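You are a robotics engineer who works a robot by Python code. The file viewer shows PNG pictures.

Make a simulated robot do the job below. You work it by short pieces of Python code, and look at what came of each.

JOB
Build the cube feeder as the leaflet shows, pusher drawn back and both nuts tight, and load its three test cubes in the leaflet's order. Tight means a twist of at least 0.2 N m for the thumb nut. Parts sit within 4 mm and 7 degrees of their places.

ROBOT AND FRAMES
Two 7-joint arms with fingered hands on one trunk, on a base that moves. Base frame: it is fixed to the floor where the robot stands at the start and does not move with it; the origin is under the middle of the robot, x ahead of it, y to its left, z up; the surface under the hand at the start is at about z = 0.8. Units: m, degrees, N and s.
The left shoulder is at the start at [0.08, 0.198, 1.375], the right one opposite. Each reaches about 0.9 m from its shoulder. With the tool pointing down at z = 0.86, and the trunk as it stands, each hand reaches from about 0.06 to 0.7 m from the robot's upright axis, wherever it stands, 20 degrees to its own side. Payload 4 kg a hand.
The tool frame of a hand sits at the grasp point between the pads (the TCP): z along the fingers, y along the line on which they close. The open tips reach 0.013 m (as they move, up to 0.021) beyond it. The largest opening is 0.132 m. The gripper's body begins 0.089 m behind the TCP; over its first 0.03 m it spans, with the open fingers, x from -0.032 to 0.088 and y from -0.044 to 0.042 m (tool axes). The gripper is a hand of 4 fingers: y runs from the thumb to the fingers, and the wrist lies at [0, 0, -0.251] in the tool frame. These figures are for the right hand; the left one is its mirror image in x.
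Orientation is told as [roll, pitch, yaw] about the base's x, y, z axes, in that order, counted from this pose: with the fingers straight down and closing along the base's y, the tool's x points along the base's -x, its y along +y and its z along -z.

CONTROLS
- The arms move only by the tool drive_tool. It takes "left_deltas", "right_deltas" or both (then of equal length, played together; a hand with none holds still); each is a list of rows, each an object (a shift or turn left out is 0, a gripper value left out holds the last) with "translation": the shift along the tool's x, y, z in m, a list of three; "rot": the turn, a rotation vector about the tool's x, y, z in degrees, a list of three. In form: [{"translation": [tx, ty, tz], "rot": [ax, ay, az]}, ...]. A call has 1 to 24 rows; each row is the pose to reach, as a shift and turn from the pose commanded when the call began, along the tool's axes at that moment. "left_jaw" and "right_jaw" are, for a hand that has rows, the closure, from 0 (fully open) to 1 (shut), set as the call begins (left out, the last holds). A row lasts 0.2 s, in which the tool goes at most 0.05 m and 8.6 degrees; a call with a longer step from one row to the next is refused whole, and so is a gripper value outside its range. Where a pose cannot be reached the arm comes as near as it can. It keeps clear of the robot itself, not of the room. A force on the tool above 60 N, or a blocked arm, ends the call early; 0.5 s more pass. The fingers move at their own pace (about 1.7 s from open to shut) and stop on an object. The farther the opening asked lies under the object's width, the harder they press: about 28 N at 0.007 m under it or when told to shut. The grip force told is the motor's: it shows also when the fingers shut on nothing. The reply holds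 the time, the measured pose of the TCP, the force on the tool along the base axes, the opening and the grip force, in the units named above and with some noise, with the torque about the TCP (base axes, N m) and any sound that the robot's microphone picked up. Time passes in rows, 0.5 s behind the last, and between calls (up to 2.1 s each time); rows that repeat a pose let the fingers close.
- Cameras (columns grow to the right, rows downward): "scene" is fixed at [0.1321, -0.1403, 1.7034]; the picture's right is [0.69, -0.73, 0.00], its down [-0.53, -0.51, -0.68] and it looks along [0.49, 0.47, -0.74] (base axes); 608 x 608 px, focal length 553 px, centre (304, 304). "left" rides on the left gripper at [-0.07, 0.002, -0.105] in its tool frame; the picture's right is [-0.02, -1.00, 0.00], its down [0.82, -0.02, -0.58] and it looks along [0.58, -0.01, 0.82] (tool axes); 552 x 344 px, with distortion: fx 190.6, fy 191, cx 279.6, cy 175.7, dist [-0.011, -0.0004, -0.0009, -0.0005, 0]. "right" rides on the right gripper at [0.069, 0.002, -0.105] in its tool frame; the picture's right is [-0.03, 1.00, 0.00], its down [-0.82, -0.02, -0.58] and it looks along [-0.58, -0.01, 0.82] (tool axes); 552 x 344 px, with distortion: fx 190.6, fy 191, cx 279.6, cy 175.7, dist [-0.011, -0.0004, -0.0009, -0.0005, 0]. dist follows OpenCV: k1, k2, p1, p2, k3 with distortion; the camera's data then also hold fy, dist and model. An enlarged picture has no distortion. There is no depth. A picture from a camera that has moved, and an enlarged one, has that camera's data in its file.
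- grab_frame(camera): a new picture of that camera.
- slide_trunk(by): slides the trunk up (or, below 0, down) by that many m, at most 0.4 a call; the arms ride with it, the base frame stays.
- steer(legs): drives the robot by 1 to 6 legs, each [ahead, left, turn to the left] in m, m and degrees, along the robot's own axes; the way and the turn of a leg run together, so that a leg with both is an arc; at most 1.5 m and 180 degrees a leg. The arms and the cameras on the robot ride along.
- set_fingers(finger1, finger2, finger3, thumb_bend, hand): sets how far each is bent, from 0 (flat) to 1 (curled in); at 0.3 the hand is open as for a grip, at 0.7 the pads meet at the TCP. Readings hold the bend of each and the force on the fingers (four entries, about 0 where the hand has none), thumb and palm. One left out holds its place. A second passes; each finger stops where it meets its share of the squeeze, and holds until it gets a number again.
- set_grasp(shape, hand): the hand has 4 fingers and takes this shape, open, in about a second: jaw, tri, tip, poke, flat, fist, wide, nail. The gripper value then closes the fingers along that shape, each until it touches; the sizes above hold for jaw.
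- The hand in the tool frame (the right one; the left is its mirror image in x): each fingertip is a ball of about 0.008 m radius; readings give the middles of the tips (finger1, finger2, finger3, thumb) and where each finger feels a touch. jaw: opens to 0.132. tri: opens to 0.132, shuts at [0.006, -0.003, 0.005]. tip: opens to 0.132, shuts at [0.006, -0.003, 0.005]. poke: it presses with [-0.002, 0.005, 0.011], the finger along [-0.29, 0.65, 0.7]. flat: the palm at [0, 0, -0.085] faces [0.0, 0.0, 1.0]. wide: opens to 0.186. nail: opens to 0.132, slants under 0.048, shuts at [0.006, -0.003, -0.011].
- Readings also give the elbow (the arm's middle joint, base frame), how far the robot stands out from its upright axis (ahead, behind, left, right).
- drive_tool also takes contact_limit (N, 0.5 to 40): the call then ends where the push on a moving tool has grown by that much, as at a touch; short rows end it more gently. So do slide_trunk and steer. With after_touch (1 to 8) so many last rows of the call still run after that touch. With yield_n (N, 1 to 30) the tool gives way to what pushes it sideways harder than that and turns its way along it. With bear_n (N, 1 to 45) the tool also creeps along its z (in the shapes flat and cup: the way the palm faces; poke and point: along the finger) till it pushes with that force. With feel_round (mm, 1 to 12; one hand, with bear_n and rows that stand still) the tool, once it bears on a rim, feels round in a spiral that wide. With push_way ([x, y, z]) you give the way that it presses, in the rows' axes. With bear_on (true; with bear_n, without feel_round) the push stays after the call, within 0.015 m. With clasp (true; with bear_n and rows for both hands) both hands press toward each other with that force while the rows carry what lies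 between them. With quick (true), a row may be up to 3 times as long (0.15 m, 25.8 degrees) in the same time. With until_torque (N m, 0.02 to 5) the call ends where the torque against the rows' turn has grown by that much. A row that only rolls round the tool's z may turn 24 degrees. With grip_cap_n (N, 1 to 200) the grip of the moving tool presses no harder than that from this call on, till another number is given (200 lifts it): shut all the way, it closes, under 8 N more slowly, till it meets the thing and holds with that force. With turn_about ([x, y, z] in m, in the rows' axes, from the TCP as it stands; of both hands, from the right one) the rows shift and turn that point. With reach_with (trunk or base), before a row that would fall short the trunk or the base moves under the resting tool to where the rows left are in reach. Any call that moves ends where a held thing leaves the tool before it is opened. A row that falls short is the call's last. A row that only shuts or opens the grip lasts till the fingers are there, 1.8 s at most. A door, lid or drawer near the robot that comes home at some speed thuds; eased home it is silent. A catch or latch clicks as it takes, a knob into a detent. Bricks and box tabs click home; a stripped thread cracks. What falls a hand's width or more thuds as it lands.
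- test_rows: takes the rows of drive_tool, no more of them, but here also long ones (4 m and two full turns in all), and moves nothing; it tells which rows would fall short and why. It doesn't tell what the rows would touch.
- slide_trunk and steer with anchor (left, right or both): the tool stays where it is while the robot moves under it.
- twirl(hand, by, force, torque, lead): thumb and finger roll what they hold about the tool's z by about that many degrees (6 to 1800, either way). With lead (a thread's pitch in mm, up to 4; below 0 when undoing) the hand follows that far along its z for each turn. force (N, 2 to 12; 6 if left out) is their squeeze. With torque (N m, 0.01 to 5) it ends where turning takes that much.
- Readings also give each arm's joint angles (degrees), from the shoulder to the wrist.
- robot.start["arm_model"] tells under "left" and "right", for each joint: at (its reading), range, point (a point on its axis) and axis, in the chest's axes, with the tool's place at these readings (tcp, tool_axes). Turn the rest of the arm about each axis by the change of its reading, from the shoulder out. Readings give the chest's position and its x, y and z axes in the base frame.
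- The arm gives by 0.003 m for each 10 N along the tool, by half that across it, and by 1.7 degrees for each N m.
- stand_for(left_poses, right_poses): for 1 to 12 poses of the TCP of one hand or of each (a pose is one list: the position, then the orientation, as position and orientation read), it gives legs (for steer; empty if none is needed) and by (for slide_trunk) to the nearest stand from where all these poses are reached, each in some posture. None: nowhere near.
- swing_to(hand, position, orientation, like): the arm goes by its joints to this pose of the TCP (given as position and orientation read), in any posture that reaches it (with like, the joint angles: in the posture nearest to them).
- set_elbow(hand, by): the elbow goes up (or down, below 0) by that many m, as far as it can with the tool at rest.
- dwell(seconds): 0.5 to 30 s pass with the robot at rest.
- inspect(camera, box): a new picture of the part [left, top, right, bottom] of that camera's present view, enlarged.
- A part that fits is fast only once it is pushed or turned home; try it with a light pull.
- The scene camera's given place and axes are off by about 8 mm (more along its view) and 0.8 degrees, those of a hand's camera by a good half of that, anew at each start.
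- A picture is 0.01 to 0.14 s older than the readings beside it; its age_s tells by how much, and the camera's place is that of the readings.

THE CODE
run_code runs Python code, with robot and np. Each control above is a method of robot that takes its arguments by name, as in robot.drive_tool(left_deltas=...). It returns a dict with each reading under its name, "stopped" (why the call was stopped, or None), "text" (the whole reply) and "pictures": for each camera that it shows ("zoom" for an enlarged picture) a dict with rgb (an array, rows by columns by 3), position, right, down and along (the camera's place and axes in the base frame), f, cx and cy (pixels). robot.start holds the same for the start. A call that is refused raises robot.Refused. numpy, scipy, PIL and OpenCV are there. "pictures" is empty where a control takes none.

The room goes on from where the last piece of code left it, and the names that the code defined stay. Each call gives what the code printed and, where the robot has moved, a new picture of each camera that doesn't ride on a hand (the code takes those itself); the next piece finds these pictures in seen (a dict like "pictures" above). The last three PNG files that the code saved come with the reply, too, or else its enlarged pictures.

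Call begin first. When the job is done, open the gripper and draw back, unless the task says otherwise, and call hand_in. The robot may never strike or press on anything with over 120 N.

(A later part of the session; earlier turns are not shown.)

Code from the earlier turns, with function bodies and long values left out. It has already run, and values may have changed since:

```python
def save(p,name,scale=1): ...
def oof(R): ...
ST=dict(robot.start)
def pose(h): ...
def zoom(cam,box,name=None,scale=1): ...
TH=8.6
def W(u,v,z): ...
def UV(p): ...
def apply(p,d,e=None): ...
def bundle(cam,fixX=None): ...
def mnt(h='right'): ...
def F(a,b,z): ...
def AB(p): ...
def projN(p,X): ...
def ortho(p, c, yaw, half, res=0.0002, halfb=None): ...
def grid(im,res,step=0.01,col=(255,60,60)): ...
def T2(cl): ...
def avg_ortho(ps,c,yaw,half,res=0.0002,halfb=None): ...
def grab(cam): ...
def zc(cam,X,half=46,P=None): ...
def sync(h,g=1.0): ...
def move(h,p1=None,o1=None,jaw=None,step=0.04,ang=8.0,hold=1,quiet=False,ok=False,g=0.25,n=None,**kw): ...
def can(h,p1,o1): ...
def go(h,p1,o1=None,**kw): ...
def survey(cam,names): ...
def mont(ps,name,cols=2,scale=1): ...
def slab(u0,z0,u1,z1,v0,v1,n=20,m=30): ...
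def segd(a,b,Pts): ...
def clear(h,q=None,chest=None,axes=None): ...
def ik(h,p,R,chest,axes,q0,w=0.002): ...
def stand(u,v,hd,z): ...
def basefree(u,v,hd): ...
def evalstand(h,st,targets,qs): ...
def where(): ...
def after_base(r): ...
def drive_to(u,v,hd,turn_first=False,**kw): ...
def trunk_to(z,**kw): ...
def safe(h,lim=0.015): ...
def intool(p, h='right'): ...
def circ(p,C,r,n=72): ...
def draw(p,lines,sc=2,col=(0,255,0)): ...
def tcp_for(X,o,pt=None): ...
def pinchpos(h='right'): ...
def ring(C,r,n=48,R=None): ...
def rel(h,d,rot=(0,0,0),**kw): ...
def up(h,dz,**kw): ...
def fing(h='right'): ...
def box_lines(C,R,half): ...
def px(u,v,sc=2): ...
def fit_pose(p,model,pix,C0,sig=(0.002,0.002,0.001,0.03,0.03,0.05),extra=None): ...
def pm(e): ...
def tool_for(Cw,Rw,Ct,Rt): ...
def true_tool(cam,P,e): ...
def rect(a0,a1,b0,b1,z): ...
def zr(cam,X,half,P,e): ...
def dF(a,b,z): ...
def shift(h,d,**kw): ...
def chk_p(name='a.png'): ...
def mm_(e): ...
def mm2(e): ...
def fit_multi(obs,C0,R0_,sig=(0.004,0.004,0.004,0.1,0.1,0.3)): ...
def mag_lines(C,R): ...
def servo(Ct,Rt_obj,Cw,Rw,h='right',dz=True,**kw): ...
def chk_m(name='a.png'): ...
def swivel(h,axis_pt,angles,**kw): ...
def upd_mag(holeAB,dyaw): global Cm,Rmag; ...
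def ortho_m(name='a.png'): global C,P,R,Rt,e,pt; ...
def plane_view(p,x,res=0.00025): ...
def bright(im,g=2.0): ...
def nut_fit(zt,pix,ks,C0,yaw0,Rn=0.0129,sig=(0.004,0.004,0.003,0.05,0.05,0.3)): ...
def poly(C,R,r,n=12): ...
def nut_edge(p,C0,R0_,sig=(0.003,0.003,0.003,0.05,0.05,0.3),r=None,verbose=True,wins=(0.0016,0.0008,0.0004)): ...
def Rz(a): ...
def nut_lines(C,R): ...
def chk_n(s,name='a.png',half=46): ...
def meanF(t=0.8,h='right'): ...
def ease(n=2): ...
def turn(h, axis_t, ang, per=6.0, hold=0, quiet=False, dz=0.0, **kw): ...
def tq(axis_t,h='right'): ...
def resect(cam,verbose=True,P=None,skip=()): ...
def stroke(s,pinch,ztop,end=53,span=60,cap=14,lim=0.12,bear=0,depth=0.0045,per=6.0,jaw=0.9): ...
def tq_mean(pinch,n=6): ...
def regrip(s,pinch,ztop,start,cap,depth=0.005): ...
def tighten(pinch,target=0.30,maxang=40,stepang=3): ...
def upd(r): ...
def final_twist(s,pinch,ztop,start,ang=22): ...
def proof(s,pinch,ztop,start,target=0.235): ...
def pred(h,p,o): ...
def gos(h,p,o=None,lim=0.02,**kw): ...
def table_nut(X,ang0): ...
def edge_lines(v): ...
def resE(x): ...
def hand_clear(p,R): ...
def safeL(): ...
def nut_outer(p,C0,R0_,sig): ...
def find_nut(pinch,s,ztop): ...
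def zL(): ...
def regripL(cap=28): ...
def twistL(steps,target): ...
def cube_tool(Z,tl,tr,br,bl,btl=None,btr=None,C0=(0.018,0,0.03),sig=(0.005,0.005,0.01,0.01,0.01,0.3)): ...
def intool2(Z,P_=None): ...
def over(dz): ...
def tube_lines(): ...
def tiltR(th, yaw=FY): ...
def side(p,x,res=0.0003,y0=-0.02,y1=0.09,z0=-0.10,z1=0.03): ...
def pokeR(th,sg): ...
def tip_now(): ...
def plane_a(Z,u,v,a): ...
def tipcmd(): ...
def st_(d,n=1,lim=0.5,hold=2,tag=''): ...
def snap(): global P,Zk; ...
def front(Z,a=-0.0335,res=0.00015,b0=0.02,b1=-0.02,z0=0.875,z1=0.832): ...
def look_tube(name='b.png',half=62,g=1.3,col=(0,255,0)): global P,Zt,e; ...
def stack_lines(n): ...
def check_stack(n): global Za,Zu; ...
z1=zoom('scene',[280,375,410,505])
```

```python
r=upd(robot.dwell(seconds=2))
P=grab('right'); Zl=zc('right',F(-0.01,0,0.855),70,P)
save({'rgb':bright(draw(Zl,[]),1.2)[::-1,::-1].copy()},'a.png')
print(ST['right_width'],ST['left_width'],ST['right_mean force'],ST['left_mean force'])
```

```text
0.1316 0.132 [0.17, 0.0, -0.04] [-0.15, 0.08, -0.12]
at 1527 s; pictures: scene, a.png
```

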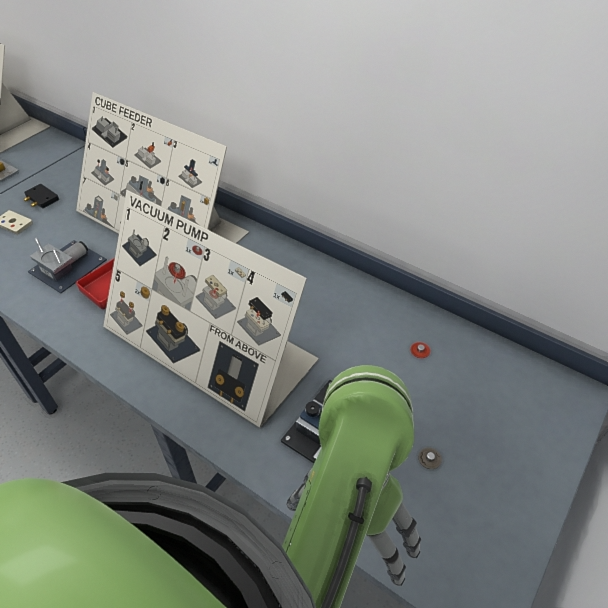

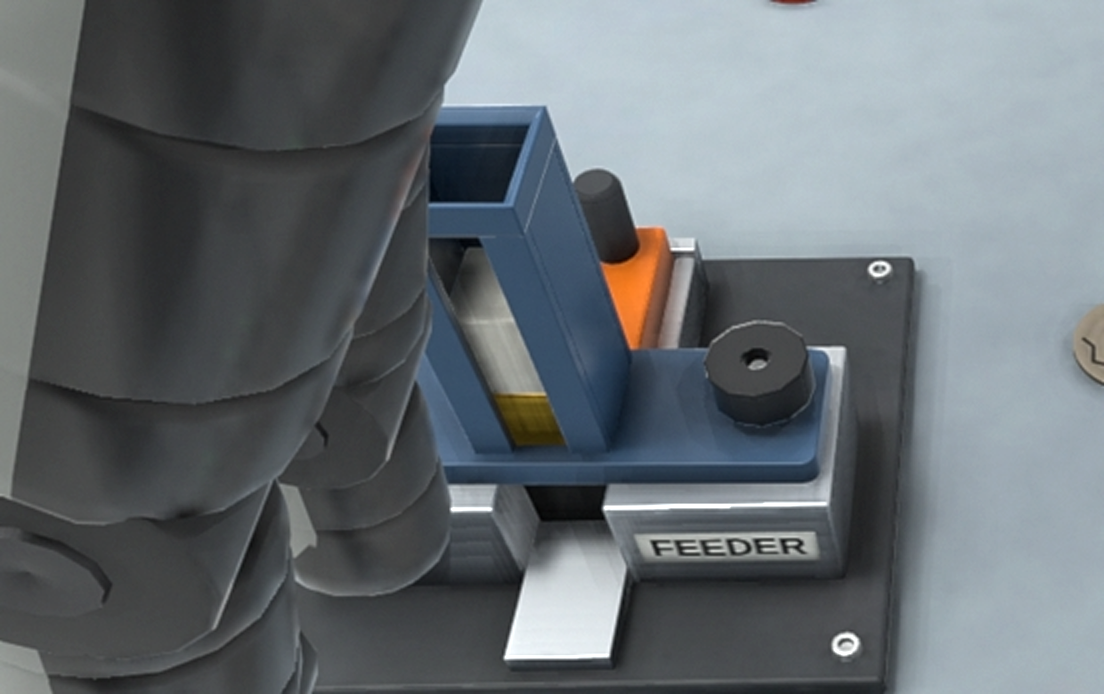

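Request:
hand_in()

```text
Handed in.
```

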